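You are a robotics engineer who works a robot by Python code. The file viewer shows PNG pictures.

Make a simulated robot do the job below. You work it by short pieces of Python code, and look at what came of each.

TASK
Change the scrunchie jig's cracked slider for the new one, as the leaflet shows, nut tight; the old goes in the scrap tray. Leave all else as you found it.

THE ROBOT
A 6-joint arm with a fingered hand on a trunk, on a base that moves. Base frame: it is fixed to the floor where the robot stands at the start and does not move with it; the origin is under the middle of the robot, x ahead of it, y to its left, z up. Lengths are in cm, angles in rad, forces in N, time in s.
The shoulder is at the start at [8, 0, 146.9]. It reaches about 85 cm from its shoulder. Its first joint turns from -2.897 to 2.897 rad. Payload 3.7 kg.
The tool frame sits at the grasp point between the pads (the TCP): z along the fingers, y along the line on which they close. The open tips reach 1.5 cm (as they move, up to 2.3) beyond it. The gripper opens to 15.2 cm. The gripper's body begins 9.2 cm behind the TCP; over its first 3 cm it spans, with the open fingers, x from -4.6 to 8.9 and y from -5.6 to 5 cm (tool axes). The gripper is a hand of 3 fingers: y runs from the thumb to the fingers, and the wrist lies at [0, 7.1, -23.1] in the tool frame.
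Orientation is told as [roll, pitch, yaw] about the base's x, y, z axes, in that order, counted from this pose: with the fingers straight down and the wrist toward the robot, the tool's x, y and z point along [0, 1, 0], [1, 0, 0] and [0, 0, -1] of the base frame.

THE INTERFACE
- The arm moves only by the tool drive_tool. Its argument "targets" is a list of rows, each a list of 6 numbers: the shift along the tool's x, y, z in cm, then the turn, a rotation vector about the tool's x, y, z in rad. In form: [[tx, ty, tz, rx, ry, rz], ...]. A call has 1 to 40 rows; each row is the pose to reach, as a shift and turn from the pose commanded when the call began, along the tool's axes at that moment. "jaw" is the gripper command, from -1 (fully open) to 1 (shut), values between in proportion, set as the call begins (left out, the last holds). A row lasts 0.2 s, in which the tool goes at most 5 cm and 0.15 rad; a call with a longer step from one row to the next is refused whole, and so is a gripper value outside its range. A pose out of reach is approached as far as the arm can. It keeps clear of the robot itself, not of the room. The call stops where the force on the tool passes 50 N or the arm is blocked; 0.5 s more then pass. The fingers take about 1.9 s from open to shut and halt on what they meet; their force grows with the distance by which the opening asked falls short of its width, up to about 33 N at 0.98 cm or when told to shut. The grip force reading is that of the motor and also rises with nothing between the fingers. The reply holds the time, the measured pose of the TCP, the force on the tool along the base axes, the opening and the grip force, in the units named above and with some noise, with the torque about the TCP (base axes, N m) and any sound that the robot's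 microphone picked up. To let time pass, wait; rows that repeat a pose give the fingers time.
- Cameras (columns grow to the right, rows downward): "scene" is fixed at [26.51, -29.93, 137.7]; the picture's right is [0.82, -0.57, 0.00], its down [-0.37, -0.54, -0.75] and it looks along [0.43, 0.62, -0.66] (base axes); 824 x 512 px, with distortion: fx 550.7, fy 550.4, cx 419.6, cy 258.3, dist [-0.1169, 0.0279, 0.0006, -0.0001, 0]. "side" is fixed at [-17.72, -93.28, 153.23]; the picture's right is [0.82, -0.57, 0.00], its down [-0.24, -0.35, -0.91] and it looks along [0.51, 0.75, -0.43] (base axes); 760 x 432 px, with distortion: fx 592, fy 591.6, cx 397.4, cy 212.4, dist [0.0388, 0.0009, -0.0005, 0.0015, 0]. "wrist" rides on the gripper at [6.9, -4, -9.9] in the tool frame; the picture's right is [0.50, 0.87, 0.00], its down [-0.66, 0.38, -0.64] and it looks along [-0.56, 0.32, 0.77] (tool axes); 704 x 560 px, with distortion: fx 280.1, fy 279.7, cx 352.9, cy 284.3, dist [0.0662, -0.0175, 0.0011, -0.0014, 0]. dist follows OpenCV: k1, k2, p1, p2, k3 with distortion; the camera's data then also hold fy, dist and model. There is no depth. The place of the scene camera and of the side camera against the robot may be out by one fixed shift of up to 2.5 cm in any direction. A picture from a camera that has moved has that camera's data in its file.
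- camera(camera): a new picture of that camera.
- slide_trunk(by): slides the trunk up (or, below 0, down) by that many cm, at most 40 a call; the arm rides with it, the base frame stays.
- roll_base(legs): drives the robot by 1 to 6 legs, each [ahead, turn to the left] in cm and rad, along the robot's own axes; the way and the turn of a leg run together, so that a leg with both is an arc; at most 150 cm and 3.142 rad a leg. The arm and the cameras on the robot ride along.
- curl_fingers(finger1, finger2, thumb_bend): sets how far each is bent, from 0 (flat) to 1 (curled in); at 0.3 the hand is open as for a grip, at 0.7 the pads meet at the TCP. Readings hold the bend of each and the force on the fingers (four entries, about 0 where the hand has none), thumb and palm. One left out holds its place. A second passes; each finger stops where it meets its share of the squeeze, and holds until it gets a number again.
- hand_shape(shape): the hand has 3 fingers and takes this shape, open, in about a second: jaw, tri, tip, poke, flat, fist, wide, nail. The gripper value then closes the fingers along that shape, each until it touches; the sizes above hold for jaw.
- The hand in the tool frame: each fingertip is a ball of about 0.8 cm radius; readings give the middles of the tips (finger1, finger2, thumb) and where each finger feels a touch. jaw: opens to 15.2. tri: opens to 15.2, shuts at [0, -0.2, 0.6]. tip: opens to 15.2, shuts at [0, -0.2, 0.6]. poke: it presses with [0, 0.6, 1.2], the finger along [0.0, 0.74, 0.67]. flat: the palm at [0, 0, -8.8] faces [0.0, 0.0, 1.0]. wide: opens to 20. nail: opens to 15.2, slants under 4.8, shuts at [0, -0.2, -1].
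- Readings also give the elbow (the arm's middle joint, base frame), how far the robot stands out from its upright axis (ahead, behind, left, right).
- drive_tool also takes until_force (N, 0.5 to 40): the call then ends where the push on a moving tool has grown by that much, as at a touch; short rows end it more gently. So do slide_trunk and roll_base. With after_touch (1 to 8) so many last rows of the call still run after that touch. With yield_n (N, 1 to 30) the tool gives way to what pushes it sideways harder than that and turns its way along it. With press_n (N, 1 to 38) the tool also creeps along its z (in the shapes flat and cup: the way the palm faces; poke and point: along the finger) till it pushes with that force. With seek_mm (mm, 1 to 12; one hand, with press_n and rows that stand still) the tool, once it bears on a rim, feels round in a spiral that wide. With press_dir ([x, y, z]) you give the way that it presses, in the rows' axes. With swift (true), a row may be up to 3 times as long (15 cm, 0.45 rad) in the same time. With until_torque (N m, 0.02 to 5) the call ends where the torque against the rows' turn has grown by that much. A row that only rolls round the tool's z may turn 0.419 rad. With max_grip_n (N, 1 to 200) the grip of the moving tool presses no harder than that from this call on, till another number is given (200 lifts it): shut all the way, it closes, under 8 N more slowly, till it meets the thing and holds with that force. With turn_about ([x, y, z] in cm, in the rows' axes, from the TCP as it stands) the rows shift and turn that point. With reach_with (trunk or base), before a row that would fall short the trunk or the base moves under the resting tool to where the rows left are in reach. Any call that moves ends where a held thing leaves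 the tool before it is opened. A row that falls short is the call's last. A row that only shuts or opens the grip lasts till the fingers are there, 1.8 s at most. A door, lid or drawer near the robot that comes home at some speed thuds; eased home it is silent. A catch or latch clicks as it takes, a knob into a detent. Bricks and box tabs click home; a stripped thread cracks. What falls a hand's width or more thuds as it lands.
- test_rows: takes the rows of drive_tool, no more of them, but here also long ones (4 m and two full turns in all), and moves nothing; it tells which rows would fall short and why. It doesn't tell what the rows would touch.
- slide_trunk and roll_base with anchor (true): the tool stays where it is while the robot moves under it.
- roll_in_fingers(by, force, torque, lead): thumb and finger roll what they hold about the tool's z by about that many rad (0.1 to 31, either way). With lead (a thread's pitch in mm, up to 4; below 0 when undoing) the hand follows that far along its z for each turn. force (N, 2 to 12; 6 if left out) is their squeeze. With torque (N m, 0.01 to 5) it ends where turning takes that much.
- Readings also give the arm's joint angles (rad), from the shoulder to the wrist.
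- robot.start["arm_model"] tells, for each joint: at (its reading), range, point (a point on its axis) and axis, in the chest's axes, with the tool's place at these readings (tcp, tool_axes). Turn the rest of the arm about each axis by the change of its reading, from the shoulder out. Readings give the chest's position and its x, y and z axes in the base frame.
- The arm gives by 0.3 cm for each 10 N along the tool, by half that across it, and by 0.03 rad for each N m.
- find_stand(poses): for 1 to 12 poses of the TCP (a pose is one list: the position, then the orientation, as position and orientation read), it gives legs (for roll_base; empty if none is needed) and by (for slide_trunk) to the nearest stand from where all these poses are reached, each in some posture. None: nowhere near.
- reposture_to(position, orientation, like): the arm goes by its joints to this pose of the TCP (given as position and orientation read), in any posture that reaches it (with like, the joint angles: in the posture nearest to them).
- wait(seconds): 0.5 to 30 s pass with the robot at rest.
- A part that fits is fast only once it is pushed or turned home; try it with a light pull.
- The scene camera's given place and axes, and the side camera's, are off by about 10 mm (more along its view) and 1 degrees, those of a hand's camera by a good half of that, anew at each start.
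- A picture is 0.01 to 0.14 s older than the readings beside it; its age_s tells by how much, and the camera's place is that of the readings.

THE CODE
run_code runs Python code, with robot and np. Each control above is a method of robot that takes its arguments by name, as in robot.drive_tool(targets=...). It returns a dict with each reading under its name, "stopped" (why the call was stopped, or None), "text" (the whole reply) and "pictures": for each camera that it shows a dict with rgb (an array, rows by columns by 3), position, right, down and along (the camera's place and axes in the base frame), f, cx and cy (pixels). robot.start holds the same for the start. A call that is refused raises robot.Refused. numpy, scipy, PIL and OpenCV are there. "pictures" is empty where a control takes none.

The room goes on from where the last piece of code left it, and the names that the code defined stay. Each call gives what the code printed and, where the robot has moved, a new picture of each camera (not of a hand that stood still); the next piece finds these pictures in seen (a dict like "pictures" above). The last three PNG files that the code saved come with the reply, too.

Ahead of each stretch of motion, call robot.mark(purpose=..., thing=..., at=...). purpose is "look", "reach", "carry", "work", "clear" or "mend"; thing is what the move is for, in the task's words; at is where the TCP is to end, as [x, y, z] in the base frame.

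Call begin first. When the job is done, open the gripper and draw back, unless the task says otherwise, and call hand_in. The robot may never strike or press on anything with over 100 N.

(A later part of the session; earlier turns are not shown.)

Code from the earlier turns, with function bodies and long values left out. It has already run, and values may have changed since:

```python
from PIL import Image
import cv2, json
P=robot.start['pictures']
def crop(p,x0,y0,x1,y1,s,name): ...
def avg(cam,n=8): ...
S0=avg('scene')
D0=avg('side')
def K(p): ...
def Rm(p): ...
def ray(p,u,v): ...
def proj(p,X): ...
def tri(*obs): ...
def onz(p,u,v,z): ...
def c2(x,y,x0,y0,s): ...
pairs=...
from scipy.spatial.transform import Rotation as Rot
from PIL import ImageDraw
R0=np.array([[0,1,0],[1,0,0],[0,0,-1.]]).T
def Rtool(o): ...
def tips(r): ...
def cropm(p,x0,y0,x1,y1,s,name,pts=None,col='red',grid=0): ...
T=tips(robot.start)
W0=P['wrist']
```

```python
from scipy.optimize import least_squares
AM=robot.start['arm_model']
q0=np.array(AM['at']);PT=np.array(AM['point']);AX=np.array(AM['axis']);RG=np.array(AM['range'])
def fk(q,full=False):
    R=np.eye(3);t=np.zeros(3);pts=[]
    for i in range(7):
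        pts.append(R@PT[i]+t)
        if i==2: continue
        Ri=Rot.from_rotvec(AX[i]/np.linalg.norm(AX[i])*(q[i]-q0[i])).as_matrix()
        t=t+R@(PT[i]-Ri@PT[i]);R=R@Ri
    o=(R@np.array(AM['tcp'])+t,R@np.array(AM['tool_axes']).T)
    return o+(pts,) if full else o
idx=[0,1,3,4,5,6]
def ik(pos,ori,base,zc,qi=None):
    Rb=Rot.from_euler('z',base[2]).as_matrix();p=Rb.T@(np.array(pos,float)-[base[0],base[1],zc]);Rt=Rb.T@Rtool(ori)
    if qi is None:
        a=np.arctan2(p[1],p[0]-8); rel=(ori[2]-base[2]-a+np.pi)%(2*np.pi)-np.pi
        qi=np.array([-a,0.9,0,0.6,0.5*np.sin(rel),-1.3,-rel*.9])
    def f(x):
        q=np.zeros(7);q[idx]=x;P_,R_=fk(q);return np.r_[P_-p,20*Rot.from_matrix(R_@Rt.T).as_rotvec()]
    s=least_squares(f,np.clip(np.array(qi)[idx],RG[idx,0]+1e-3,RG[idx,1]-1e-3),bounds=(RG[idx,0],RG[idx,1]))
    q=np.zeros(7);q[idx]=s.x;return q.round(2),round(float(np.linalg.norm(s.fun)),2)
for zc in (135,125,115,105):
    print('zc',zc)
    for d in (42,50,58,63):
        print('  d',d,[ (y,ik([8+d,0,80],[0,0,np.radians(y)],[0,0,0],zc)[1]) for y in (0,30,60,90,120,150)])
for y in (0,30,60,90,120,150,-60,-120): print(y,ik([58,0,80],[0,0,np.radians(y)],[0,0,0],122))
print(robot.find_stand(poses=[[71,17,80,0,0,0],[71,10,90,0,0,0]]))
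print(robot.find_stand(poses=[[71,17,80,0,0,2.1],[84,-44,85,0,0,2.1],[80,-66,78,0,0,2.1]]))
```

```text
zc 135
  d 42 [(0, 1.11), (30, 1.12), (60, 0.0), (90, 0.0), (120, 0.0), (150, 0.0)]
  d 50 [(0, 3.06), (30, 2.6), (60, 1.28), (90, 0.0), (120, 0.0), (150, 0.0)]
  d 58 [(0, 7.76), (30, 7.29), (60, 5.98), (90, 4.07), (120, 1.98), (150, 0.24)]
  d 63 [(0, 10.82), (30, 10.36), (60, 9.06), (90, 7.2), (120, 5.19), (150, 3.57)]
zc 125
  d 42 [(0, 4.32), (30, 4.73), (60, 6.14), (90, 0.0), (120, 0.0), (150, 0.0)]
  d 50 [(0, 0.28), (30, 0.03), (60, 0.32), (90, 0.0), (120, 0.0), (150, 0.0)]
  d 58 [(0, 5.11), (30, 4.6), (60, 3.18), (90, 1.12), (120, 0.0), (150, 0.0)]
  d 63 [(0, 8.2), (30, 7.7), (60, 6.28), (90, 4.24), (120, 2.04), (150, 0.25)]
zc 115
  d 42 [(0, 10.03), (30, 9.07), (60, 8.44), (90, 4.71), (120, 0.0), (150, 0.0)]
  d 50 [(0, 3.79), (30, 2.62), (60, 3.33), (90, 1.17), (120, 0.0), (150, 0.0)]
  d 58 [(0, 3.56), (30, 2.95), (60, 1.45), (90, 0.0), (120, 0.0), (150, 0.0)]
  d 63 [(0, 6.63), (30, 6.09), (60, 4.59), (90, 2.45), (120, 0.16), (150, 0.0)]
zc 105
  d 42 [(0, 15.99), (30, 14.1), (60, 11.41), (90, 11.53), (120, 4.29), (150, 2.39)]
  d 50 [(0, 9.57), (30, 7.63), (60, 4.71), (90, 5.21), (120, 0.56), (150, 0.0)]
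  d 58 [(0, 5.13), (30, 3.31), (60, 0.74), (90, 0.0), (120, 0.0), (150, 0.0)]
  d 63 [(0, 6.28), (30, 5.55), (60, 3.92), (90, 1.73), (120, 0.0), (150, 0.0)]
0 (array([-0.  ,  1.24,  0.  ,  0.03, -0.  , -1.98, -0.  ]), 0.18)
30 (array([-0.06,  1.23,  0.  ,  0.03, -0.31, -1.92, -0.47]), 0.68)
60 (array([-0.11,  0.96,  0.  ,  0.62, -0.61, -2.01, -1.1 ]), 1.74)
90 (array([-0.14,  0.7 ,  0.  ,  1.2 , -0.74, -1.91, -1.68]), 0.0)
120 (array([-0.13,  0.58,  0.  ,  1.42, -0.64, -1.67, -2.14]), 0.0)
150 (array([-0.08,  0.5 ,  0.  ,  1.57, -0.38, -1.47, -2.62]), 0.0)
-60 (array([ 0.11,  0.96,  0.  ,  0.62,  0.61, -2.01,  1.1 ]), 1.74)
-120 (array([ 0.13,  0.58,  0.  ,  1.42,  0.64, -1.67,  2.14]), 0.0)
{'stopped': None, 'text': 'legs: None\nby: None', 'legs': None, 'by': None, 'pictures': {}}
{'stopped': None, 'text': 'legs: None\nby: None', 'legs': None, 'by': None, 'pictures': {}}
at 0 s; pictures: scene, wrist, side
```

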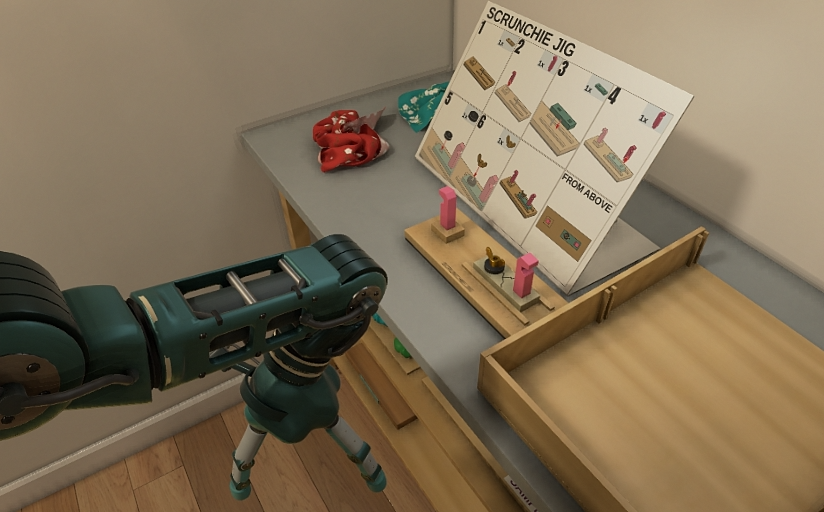

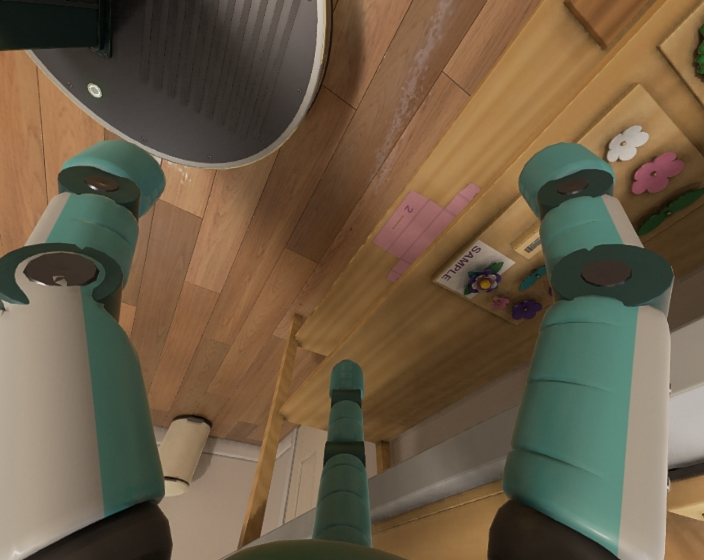

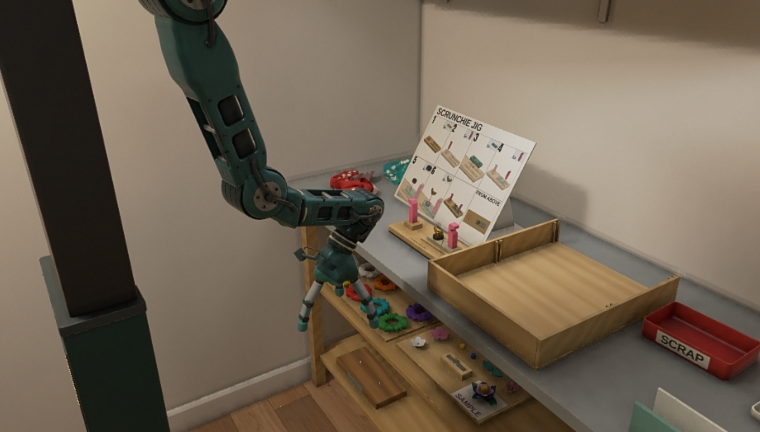

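```python
last=robot.start
def upd(r):
    global last
    last=r; return r
def show(r):
    print({k:r.get(k) for k in ('stopped','clock','position','orientation','contact_force','moment','grip_width','finger_force','finger forces','fingertips','joint angles','robot x, y, heading','chest position')})
def pose(r=None):
    r=r or last; return np.array(r['position'],float),np.array(r['orientation'],float)
def rows_abs(poses,cur=None):
    p0,o0=cur or pose(); Ra=Rtool(o0); out=[]
    for p,o in poses:
        out.append([float(x) for x in np.r_[Ra.T@(np.array(p)-p0),Rot.from_matrix(Ra.T@Rtool(o)).as_rotvec()]])
    return out
def path(wps,v=3.5,w=0.12,cur=None,blend=3.0,ease=True):
    # wps: list of [x,y,z,yaw] or [x,y,z,roll,pitch,yaw]; corners rounded
    p0,o0=cur or pose()
    W=[np.r_[p0,o0]]+[np.array(a if len(a)==6 else [a[0],a[1],a[2],0,0,a[3]],float) for a in wps]
    for i in range(1,len(W)): W[i][5]=W[i-1][5]+(W[i][5]-W[i-1][5]+np.pi)%(2*np.pi)-np.pi
    pts=[W[0]]
    for i in range(1,len(W)-1):
        a,b,c=W[i-1],W[i],W[i+1]
        fa=min(.5,blend/max(np.linalg.norm((b-a)[:3]),1e-6));fc=min(.5,blend/max(np.linalg.norm((c-b)[:3]),1e-6))
        A=b+(a-b)*fa;C=b+(c-b)*fc
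        for t in np.linspace(0,1,9): pts.append((1-t)**2*A+2*t*(1-t)*b+t*t*C)
    pts.append(W[-1]);pts=np.array(pts);d=np.diff(pts,axis=0)
    s=np.r_[0,np.cumsum(np.maximum(np.linalg.norm(d[:,:3],axis=1)/v,np.linalg.norm(d[:,3:],axis=1)/w)+1e-9)]
    L=s[-1]
    if ease and L>1.5:
        n=int(np.ceil(L+1.4)); wt=np.ones(n); wt[0]=.55; wt[-1]=.35; wt[-2]=min(wt[-2],.7); u=np.cumsum(wt)/wt.sum()*L
    else:
        n=max(1,int(np.ceil(L))); u=np.arange(1,n+1)/n*L
    Q=np.array([np.interp(u,s,pts[:,k]) for k in range(6)]).T
    return [(q[:3],q[3:]) for q in Q]
def go(wps,v=3.5,w=0.12,blend=3.0,hold=0,cur=None,ease=True,**kw):
    ps=path(wps,v,w,cur,blend,ease); rows=rows_abs(ps,cur); rows+= [rows[-1]]*hold
    r=upd(robot.drive_tool(targets=rows,**kw)); return r
def test(wps,v=3.5,w=0.12,blend=3.0):
    rows=rows_abs(path(wps,v,w,None,blend)); print(len(rows),robot.test_rows(targets=rows)['text'])
D=np.radians
test([[40,6,90,D(-10)],[50,6,99,D(-30)]])
test([[40,6,90,D(-10)],[50,6,99,D(-30)],[51,8,104,D(-70)],[50,10,110,D(-120)]])
for zc in (138,133,128):
    print(zc)
    for d in (33,38,45,50):
        print('  ',d,[[ik([8+d,0,z],[0,0,D(y)],[0,0,0],zc)[1] for z in (75,88,100)] for y in (-100,-120,-140)])
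```

```text
9 would fall short: row 1, 2, 3, 4, 5, 6, 7, 8, 9 (row 1: joint 5 at its end (1 is at the shoulder); short by 0.8 cm and 0.017 rad; no clear posture reaches the last pose from here; it does with the base 45.0 cm ahead and 0.0 to the left; with reach_with the robot looks for a place from which the rows are in reach)
fingertips at the last pose, as now bent (base frame): [[57.2, 10.2, 98.4], [49.9, -2.4, 98.4], [42.7, 10.2, 98.4]]
22 would fall short: row 1, 2, 3, 4, 5, 6, 7, 8, 9, 10, 11, 12, 13, 14, 15, 16, 17, 18, 19, 20, 21, 22 (row 1: joint 5 at its end (1 is at the shoulder); short by 0.8 cm and 0.017 rad; another posture of the arm reaches the last pose; with reach_with the robot looks for a place from which the rows are in reach)
fingertips at the last pose, as now bent (base frame): [[54.2, 2.7, 109.4], [41.5, 10.0, 109.4], [54.2, 17.3, 109.4]]
138
   33 [[0.0, 0.0, 3.83], [0.0, 0.0, 0.67], [0.0, 0.0, 0.0]]
   38 [[0.0, 0.0, 2.66], [0.0, 0.0, 0.0], [0.0, 0.0, 0.0]]
   45 [[0.0, 0.0, 0.27], [0.0, 0.0, 0.0], [0.0, 0.0, 0.0]]
   50 [[1.99, 0.0, 0.0], [0.67, 0.0, 0.0], [0.0, 0.0, 0.0]]
133
   33 [[0.0, 0.33, 6.16], [0.0, 0.0, 3.33], [0.0, 0.0, 1.4]]
   38 [[0.0, 0.0, 4.95], [0.0, 0.0, 2.01], [0.0, 0.0, 0.0]]
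   45 [[0.0, 0.0, 2.61], [0.0, 0.0, 0.0], [0.0, 0.0, 0.0]]
   50 [[0.0, 0.0, 0.22], [0.0, 0.0, 0.0], [0.0, 0.0, 0.0]]
128
   33 [[0.0, 2.85, 17.92], [0.0, 0.0, 5.74], [0.0, 0.0, 4.26]]
   38 [[0.0, 1.68, 14.65], [0.0, 0.0, 4.39], [0.0, 0.0, 2.8]]
   45 [[0.0, 0.0, 4.66], [0.0, 0.0, 1.81], [0.0, 0.0, 0.0]]
   50 [[0.0, 0.0, 2.33], [0.0, 0.0, 0.0], [0.0, 0.0, 0.0]]
at 0 s; pictures: scene, wrist, side
```

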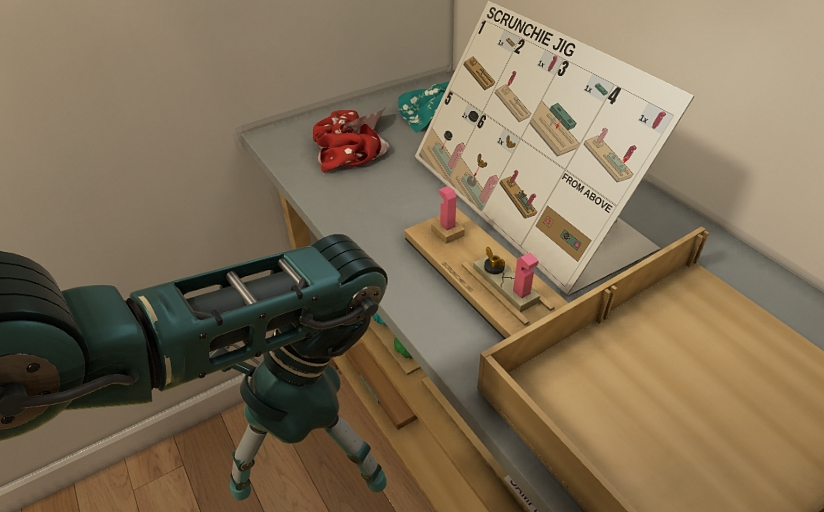

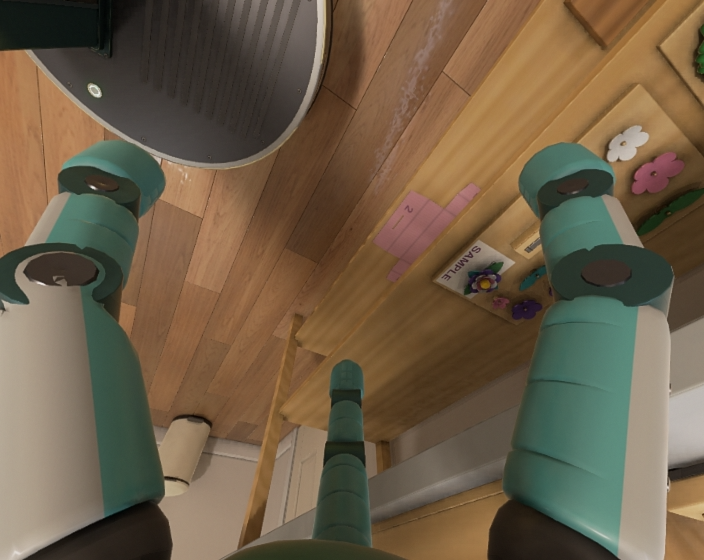

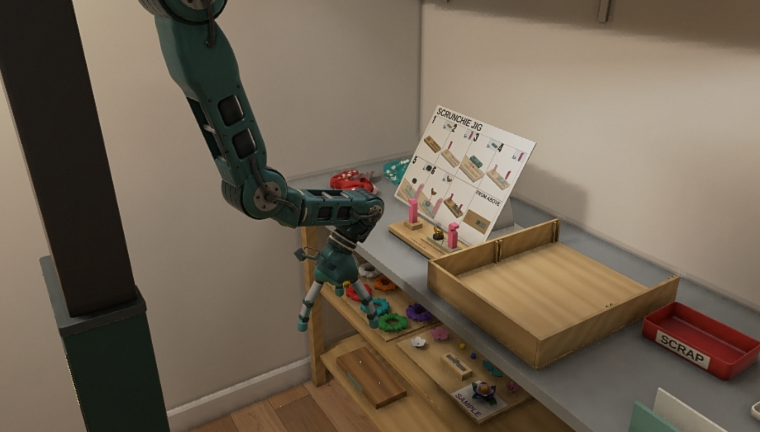

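```python
Rw=Rtool(robot.start['orientation'])
CAMp=np.array([6.9,-4,-9.9]); CAMR=np.array([[.5,.866,0],[-.663,.383,-.643],[-.557,.321,.766]])
def fakecam(p,o):
    R=Rtool(o); c=dict(W0); c['position']=np.array(p)+R@CAMp; c['right'],c['down'],c['along']=[R@a for a in CAMR]; return c
def ori(R): return Rot.from_matrix(R@R0.T).as_euler('xyz')
qe,e=ik([50,10,110],[0,0,D(-120)],[0,0,0],147);print(qe,e)
qm=np.array([-0.05,0.45,0,1.65,0.25,-1.75,0.6])
for t in np.linspace(0,1,11):
    q=(1-t)**2*q0+2*t*(1-t)*qm+t*t*qe
    p,R=fk(q);p=p+[0,0,147];o=ori(R);c=fakecam(p,o)
    print(round(t,1),p.round(1),np.degrees(o).round(0),c['position'].round(0),proj(c,[[80,-68,76],[88,-46,76],[60,-15,76],[71,17,78]]).round(0).tolist())
```

```text
[-0.1   0.43  0.    1.91  0.57 -1.84  2.49] 0.0
0.0 [32.6  4.3 79.9] [0. 0. 0.] [29. 11. 90.] [[373.0, 544.0], [461.0, 531.0], [468.0, 452.0], [901.0, 352.0]]
0.1 [40.6  4.6 83.4] [  0. -11.  -7.] [36. 12. 92.] [[373.0, 478.0], [444.0, 447.0], [417.0, 372.0], [794.0, 184.0]]
0.2 [47.1  4.6 87.7] [  2. -20. -15.] [42. 13. 96.] [[377.0, 429.0], [434.0, 387.0], [374.0, 319.0], [671.0, 42.0]]
0.3 [52.1  4.2 92.2] [  6. -27. -27.] [ 47.  13. 100.] [[386.0, 390.0], [429.0, 341.0], [337.0, 284.0], [539.0, -80.0]]
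0.4 [55.6  3.7 96.6] [ 12. -31. -40.] [ 52.  13. 104.] [[402.0, 358.0], [432.0, 303.0], [313.0, 264.0], [389.0, -162.0]]
0.5 [ 57.5   3.3 100.5] [ 18. -30. -55.] [ 55.  13. 108.] [[428.0, 329.0], [445.0, 269.0], [306.0, 254.0], [252.0, -174.0]]
0.6 [ 58.2   3.3 103.6] [ 22. -27. -70.] [ 58.  12. 112.] [[466.0, 298.0], [471.0, 233.0], [320.0, 245.0], [172.0, -130.0]]
0.7 [ 57.6   3.7 106. ] [ 23. -20. -83.] [ 59.  12. 116.] [[524.0, 258.0], [517.0, 187.0], [351.0, 230.0], [160.0, -74.0]]
0.8 [ 55.9   5.  107.7] [ 20. -12. -95.] [ 60.  11. 118.] [[619.0, 197.0], [600.0, 111.0], [398.0, 201.0], [188.0, -45.0]]
0.9 [ 53.3   7.  108.9] [  12.   -5. -107.] [ 59.  10. 120.] [[799.0, 79.0], [756.0, -38.0], [465.0, 143.0], [229.0, -68.0]]
1.0 [ 50.    9.9 110. ] [   0.   -0. -120.] [ 58.  10. 120.] [[-5506.0, 3681.0], [-10941.0, 10635.0], [579.0, 13.0], [263.0, -175.0]]
at 0 s; pictures: none, as the robot has not moved
```

```python
def jpath(ts,fq,zc=147,base=(0,0,0)):
    Rb=Rot.from_euler('z',base[2]).as_matrix(); out=[]
    for t in ts:
        p,R=fk(fq(t)); out.append((Rb@p+[base[0],base[1],zc],ori(Rb@R)))
    return out
fq=lambda t:(1-t)**2*q0+2*t*(1-t)*qm+t*t*qe
ts=np.cumsum([.02,.035]+[.038]*13+[.03,.02]);print(ts[-1])
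rows=rows_abs(jpath(ts,fq))
t=robot.test_rows(targets=rows)['text'];print(t)
if 'short' not in t.split('\n')[0] or 'no' in t.split('\n')[0][:12]:
    robot.mark(purpose='reach',thing='scrunchie jig',at=[58,3,104])
    r=upd(robot.drive_tool(targets=rows));show(r)
    W1=avg('wrist',5);cropm(W1,0,0,704,560,2,'a.png',grid=50)
```

```text
0.599
every row is in reach
fingertips at the last pose, as now bent (base frame): [[65.6, 3.1, 107.5], [53.8, -3.9, 102.6], [55.8, 10.1, 99.4]]
{'stopped': None, 'clock': 3.9, 'position': [58.08, 3.25, 103.57], 'orientation': [0.386, -0.47, -1.21], 'contact_force': [0.5, 0.0, -0.8], 'moment': [0.0, 0.01, -0.01], 'grip_width': 15.19, 'finger_force': 0.1, 'finger forces': [0.1, 0.1, 0.1, 0.0, 0.1, 0.1], 'fingertips': [[7.32, 4.17, 0.62], [-7.36, 4.18, 0.58], [0.01, -8.51, 0.57]], 'joint angles': [-0.082, 0.391, 0.0, 1.669, 0.339, -1.826, 1.203], 'robot x, y, heading': [0.14, -0.06, 0.004], 'chest position': [-0.01, 0.08, 146.96]}
at 4 s; pictures: scene, wrist, side, a.png
```

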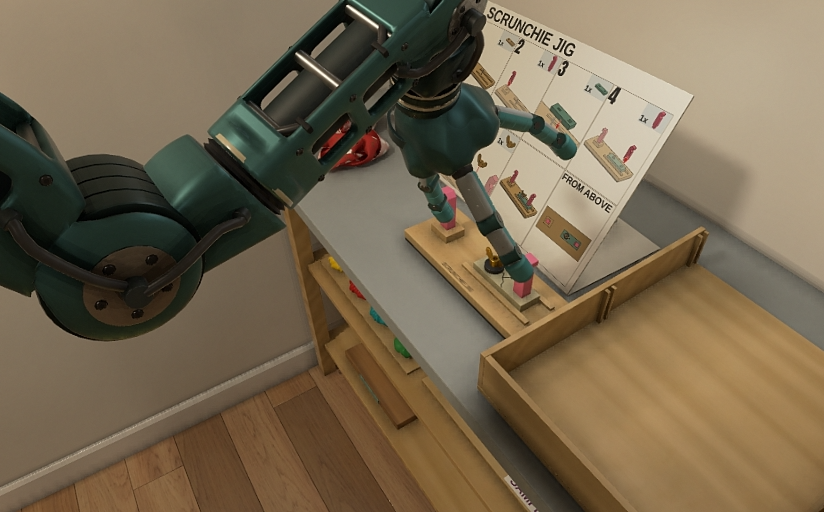

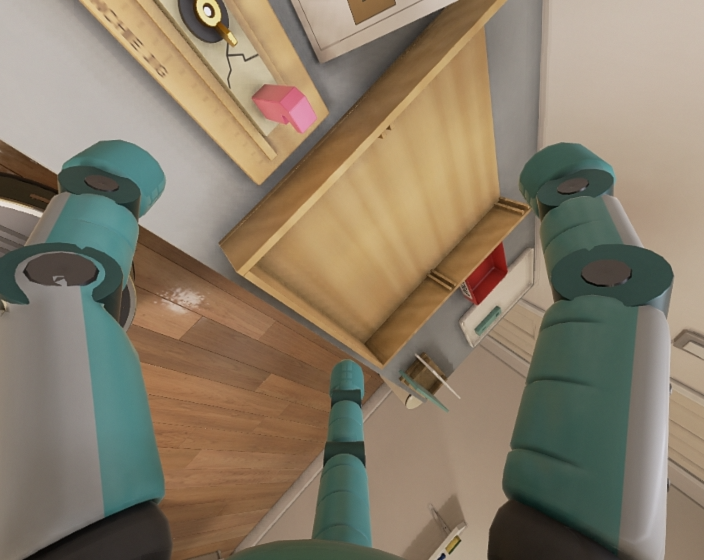

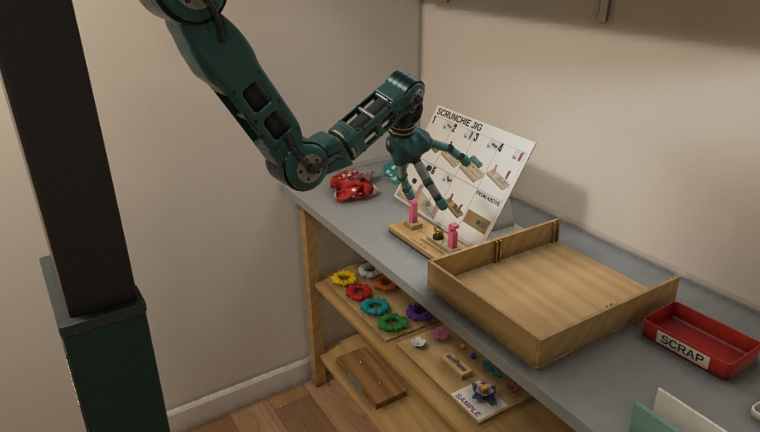

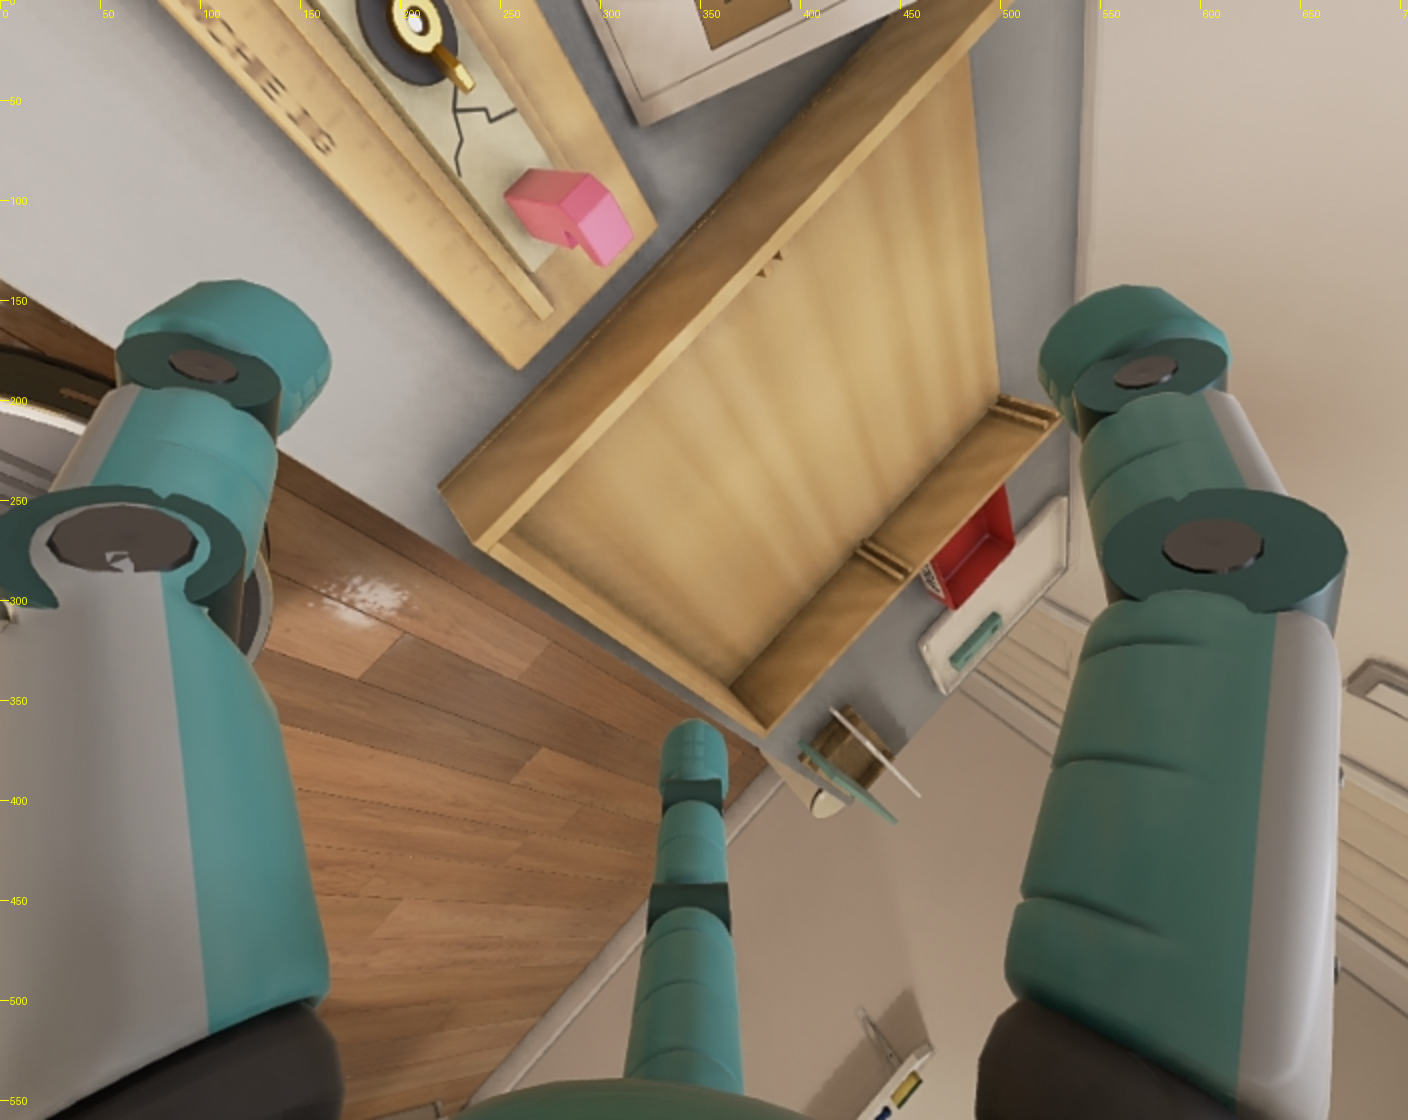

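```python
print({a:b for a,b in W1.items() if a!='rgb'})
cropm(W1,150,0,350,200,6,'a.png',grid=10);cropm(W1,440,230,550,360,9,'b.png',grid=10);cropm(S0,460,235,570,345,10,'c.png',grid=10)
for k,a,b in [('nut top',(495,257.5),(207.5,11)),('post tip near',(529,264),(301,132)),('drawer FL top',(481,353),(237,272)),('drawer FL bot',(478,388),(219,244)),('leaf BR',(568,294),(321,62)),('rail end',(527,323),(274,158)),('slider corner',(520.5,306),(268,136))]:
    print(k,tri((S0,*a),(W1,*b)))
for k,a,b in [('drawer FR top',(540,340),(383,368)),('scrap FR top',(727,363),(477,303)),('dish FL',(751,408),(460,322)),('white card',(659,388),(416,354)),('drawer BR top',(679,276),(530,208))]:
    print(k,tri((D0,*a),(W1,*b)))
```

```text
{'position': array([ 57.57,  12.58, 112.38]), 'right': array([ 0.6768, -0.479 ,  0.559 ]), 'down': array([-0.7354, -0.474 ,  0.4842]), 'along': array([ 0.033 , -0.7389, -0.6731]), 'f': 280.1, 'cx': 352.9, 'cy': 284.3, 'fy': 279.7, 'dist': array([ 0.0662, -0.0175,  0.0011, -0.0014,  0.    ]), 'model': 'radial', 'age_s': 0.04}
nut top (array([65.21, 10.81, 89.08]), [1.39, 1.39])
post tip near (array([64.65,  4.19, 92.73]), [1.41, 1.41])
drawer FL top (array([53.27, -1.05, 89.64]), [1.17, 1.17])
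drawer FL bot (array([53.29, -1.15, 83.22]), [1.23, 1.23])
leaf BR (array([72.93,  3.38, 83.32]), [1.53, 1.53])
rail end (array([63.19,  1.6 , 85.56]), [1.35, 1.35])
slider corner (array([63.77,  3.57, 86.66]), [1.29, 1.29])
drawer FR top (array([ 51.73, -36.69,  87.66]), [0.19, 0.19])
scrap FR top (array([ 77.47, -56.64,  84.46]), [0.06, 0.06])
dish FL (array([ 72.61, -63.56,  81.97]), [0.36, 0.36])
white card (array([ 59.19, -54.01,  84.38]), [2.05, 2.05])
drawer BR top (array([ 93.1 , -37.31,  87.24]), [0.06, 0.06])
at 4 s; pictures: a.png, b.png, c.png
```

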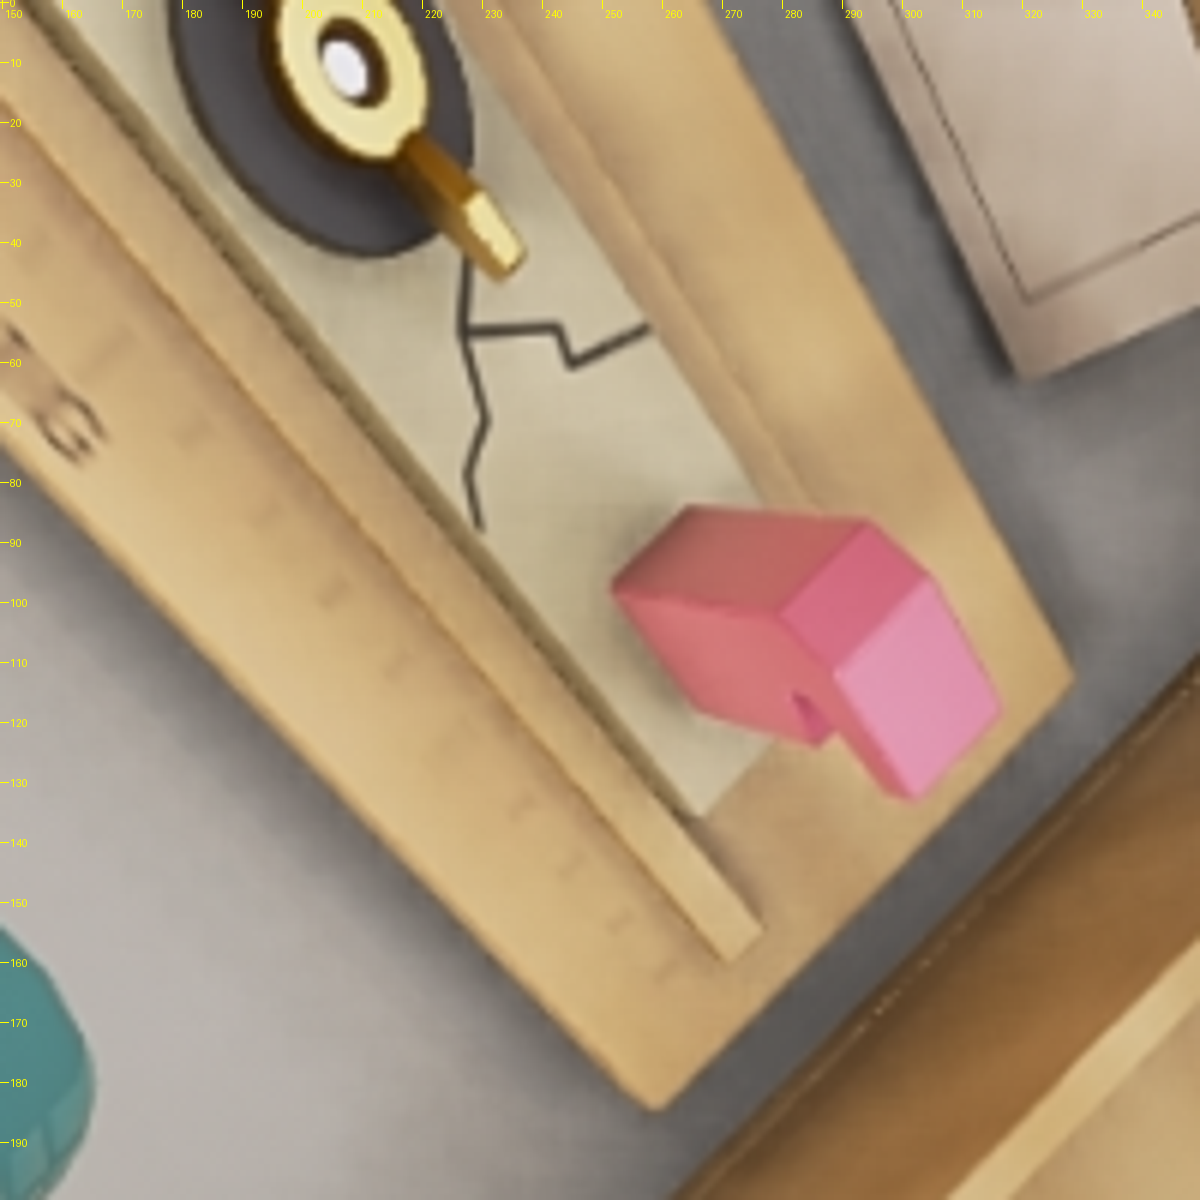

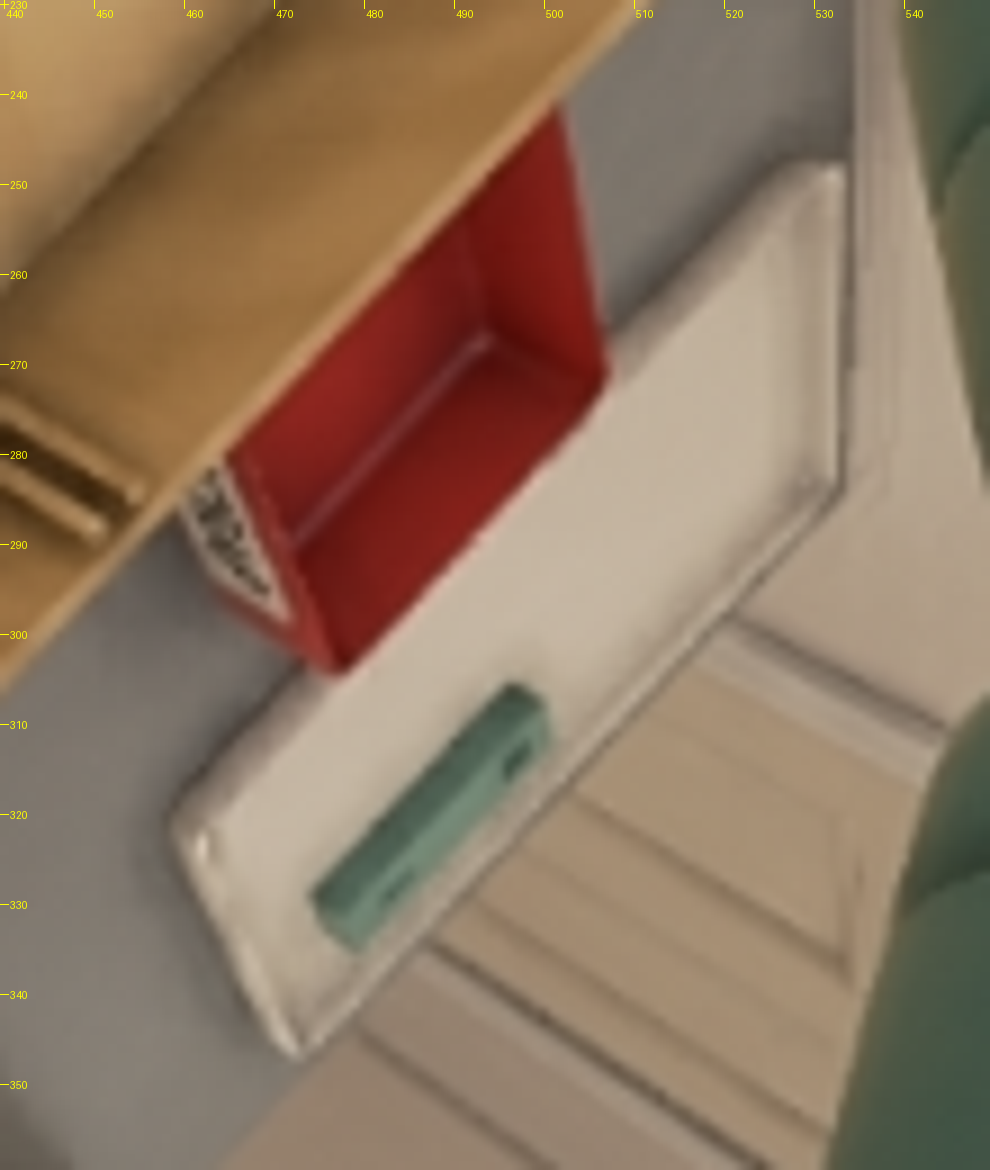

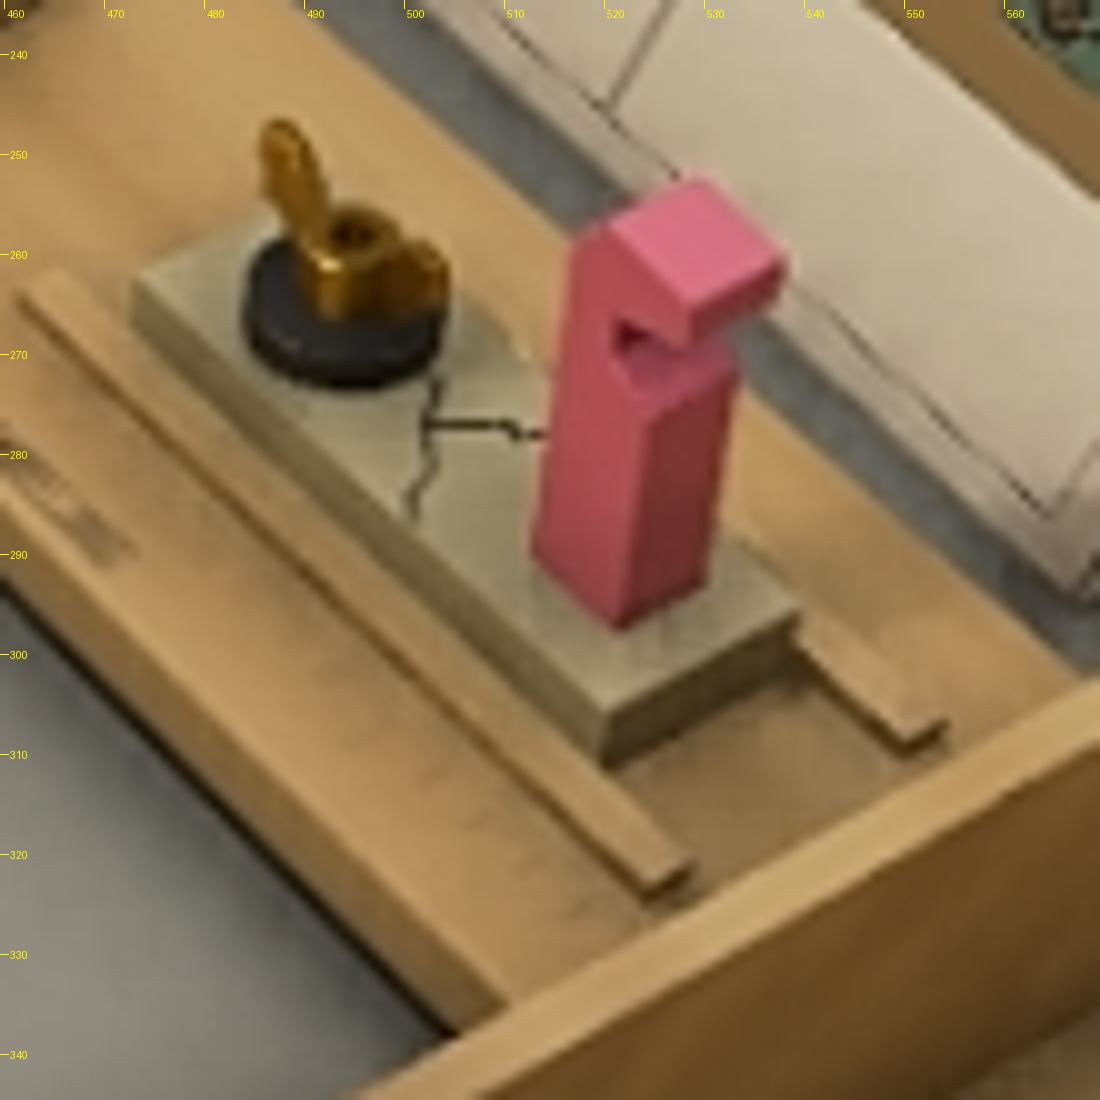

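```python
r1=last;S1=avg('scene',4);D1=avg('side',4)
T1=tips(r1);print(T1)
cropm(S1,400,100,600,300,6,'a.png',T1,grid=10);cropm(D1,380,130,490,230,10,'b.png',T1,grid=10)
cropm(W1,30,120,650,420,2.2,'c.png',T1,grid=20);print(proj(W1,T1))
```

```text
[[ 65.60688767   3.17226109 107.40348648]
 [ 53.7493679   -3.96857922 102.51352488]
 [ 55.69482614  10.20561752  99.2484921 ]]
[[548.358479   179.16189076]
 [350.2361582  372.6441113 ]
 [146.68951273 178.4140759 ]]
at 4 s; pictures: a.png, b.png, c.png
```

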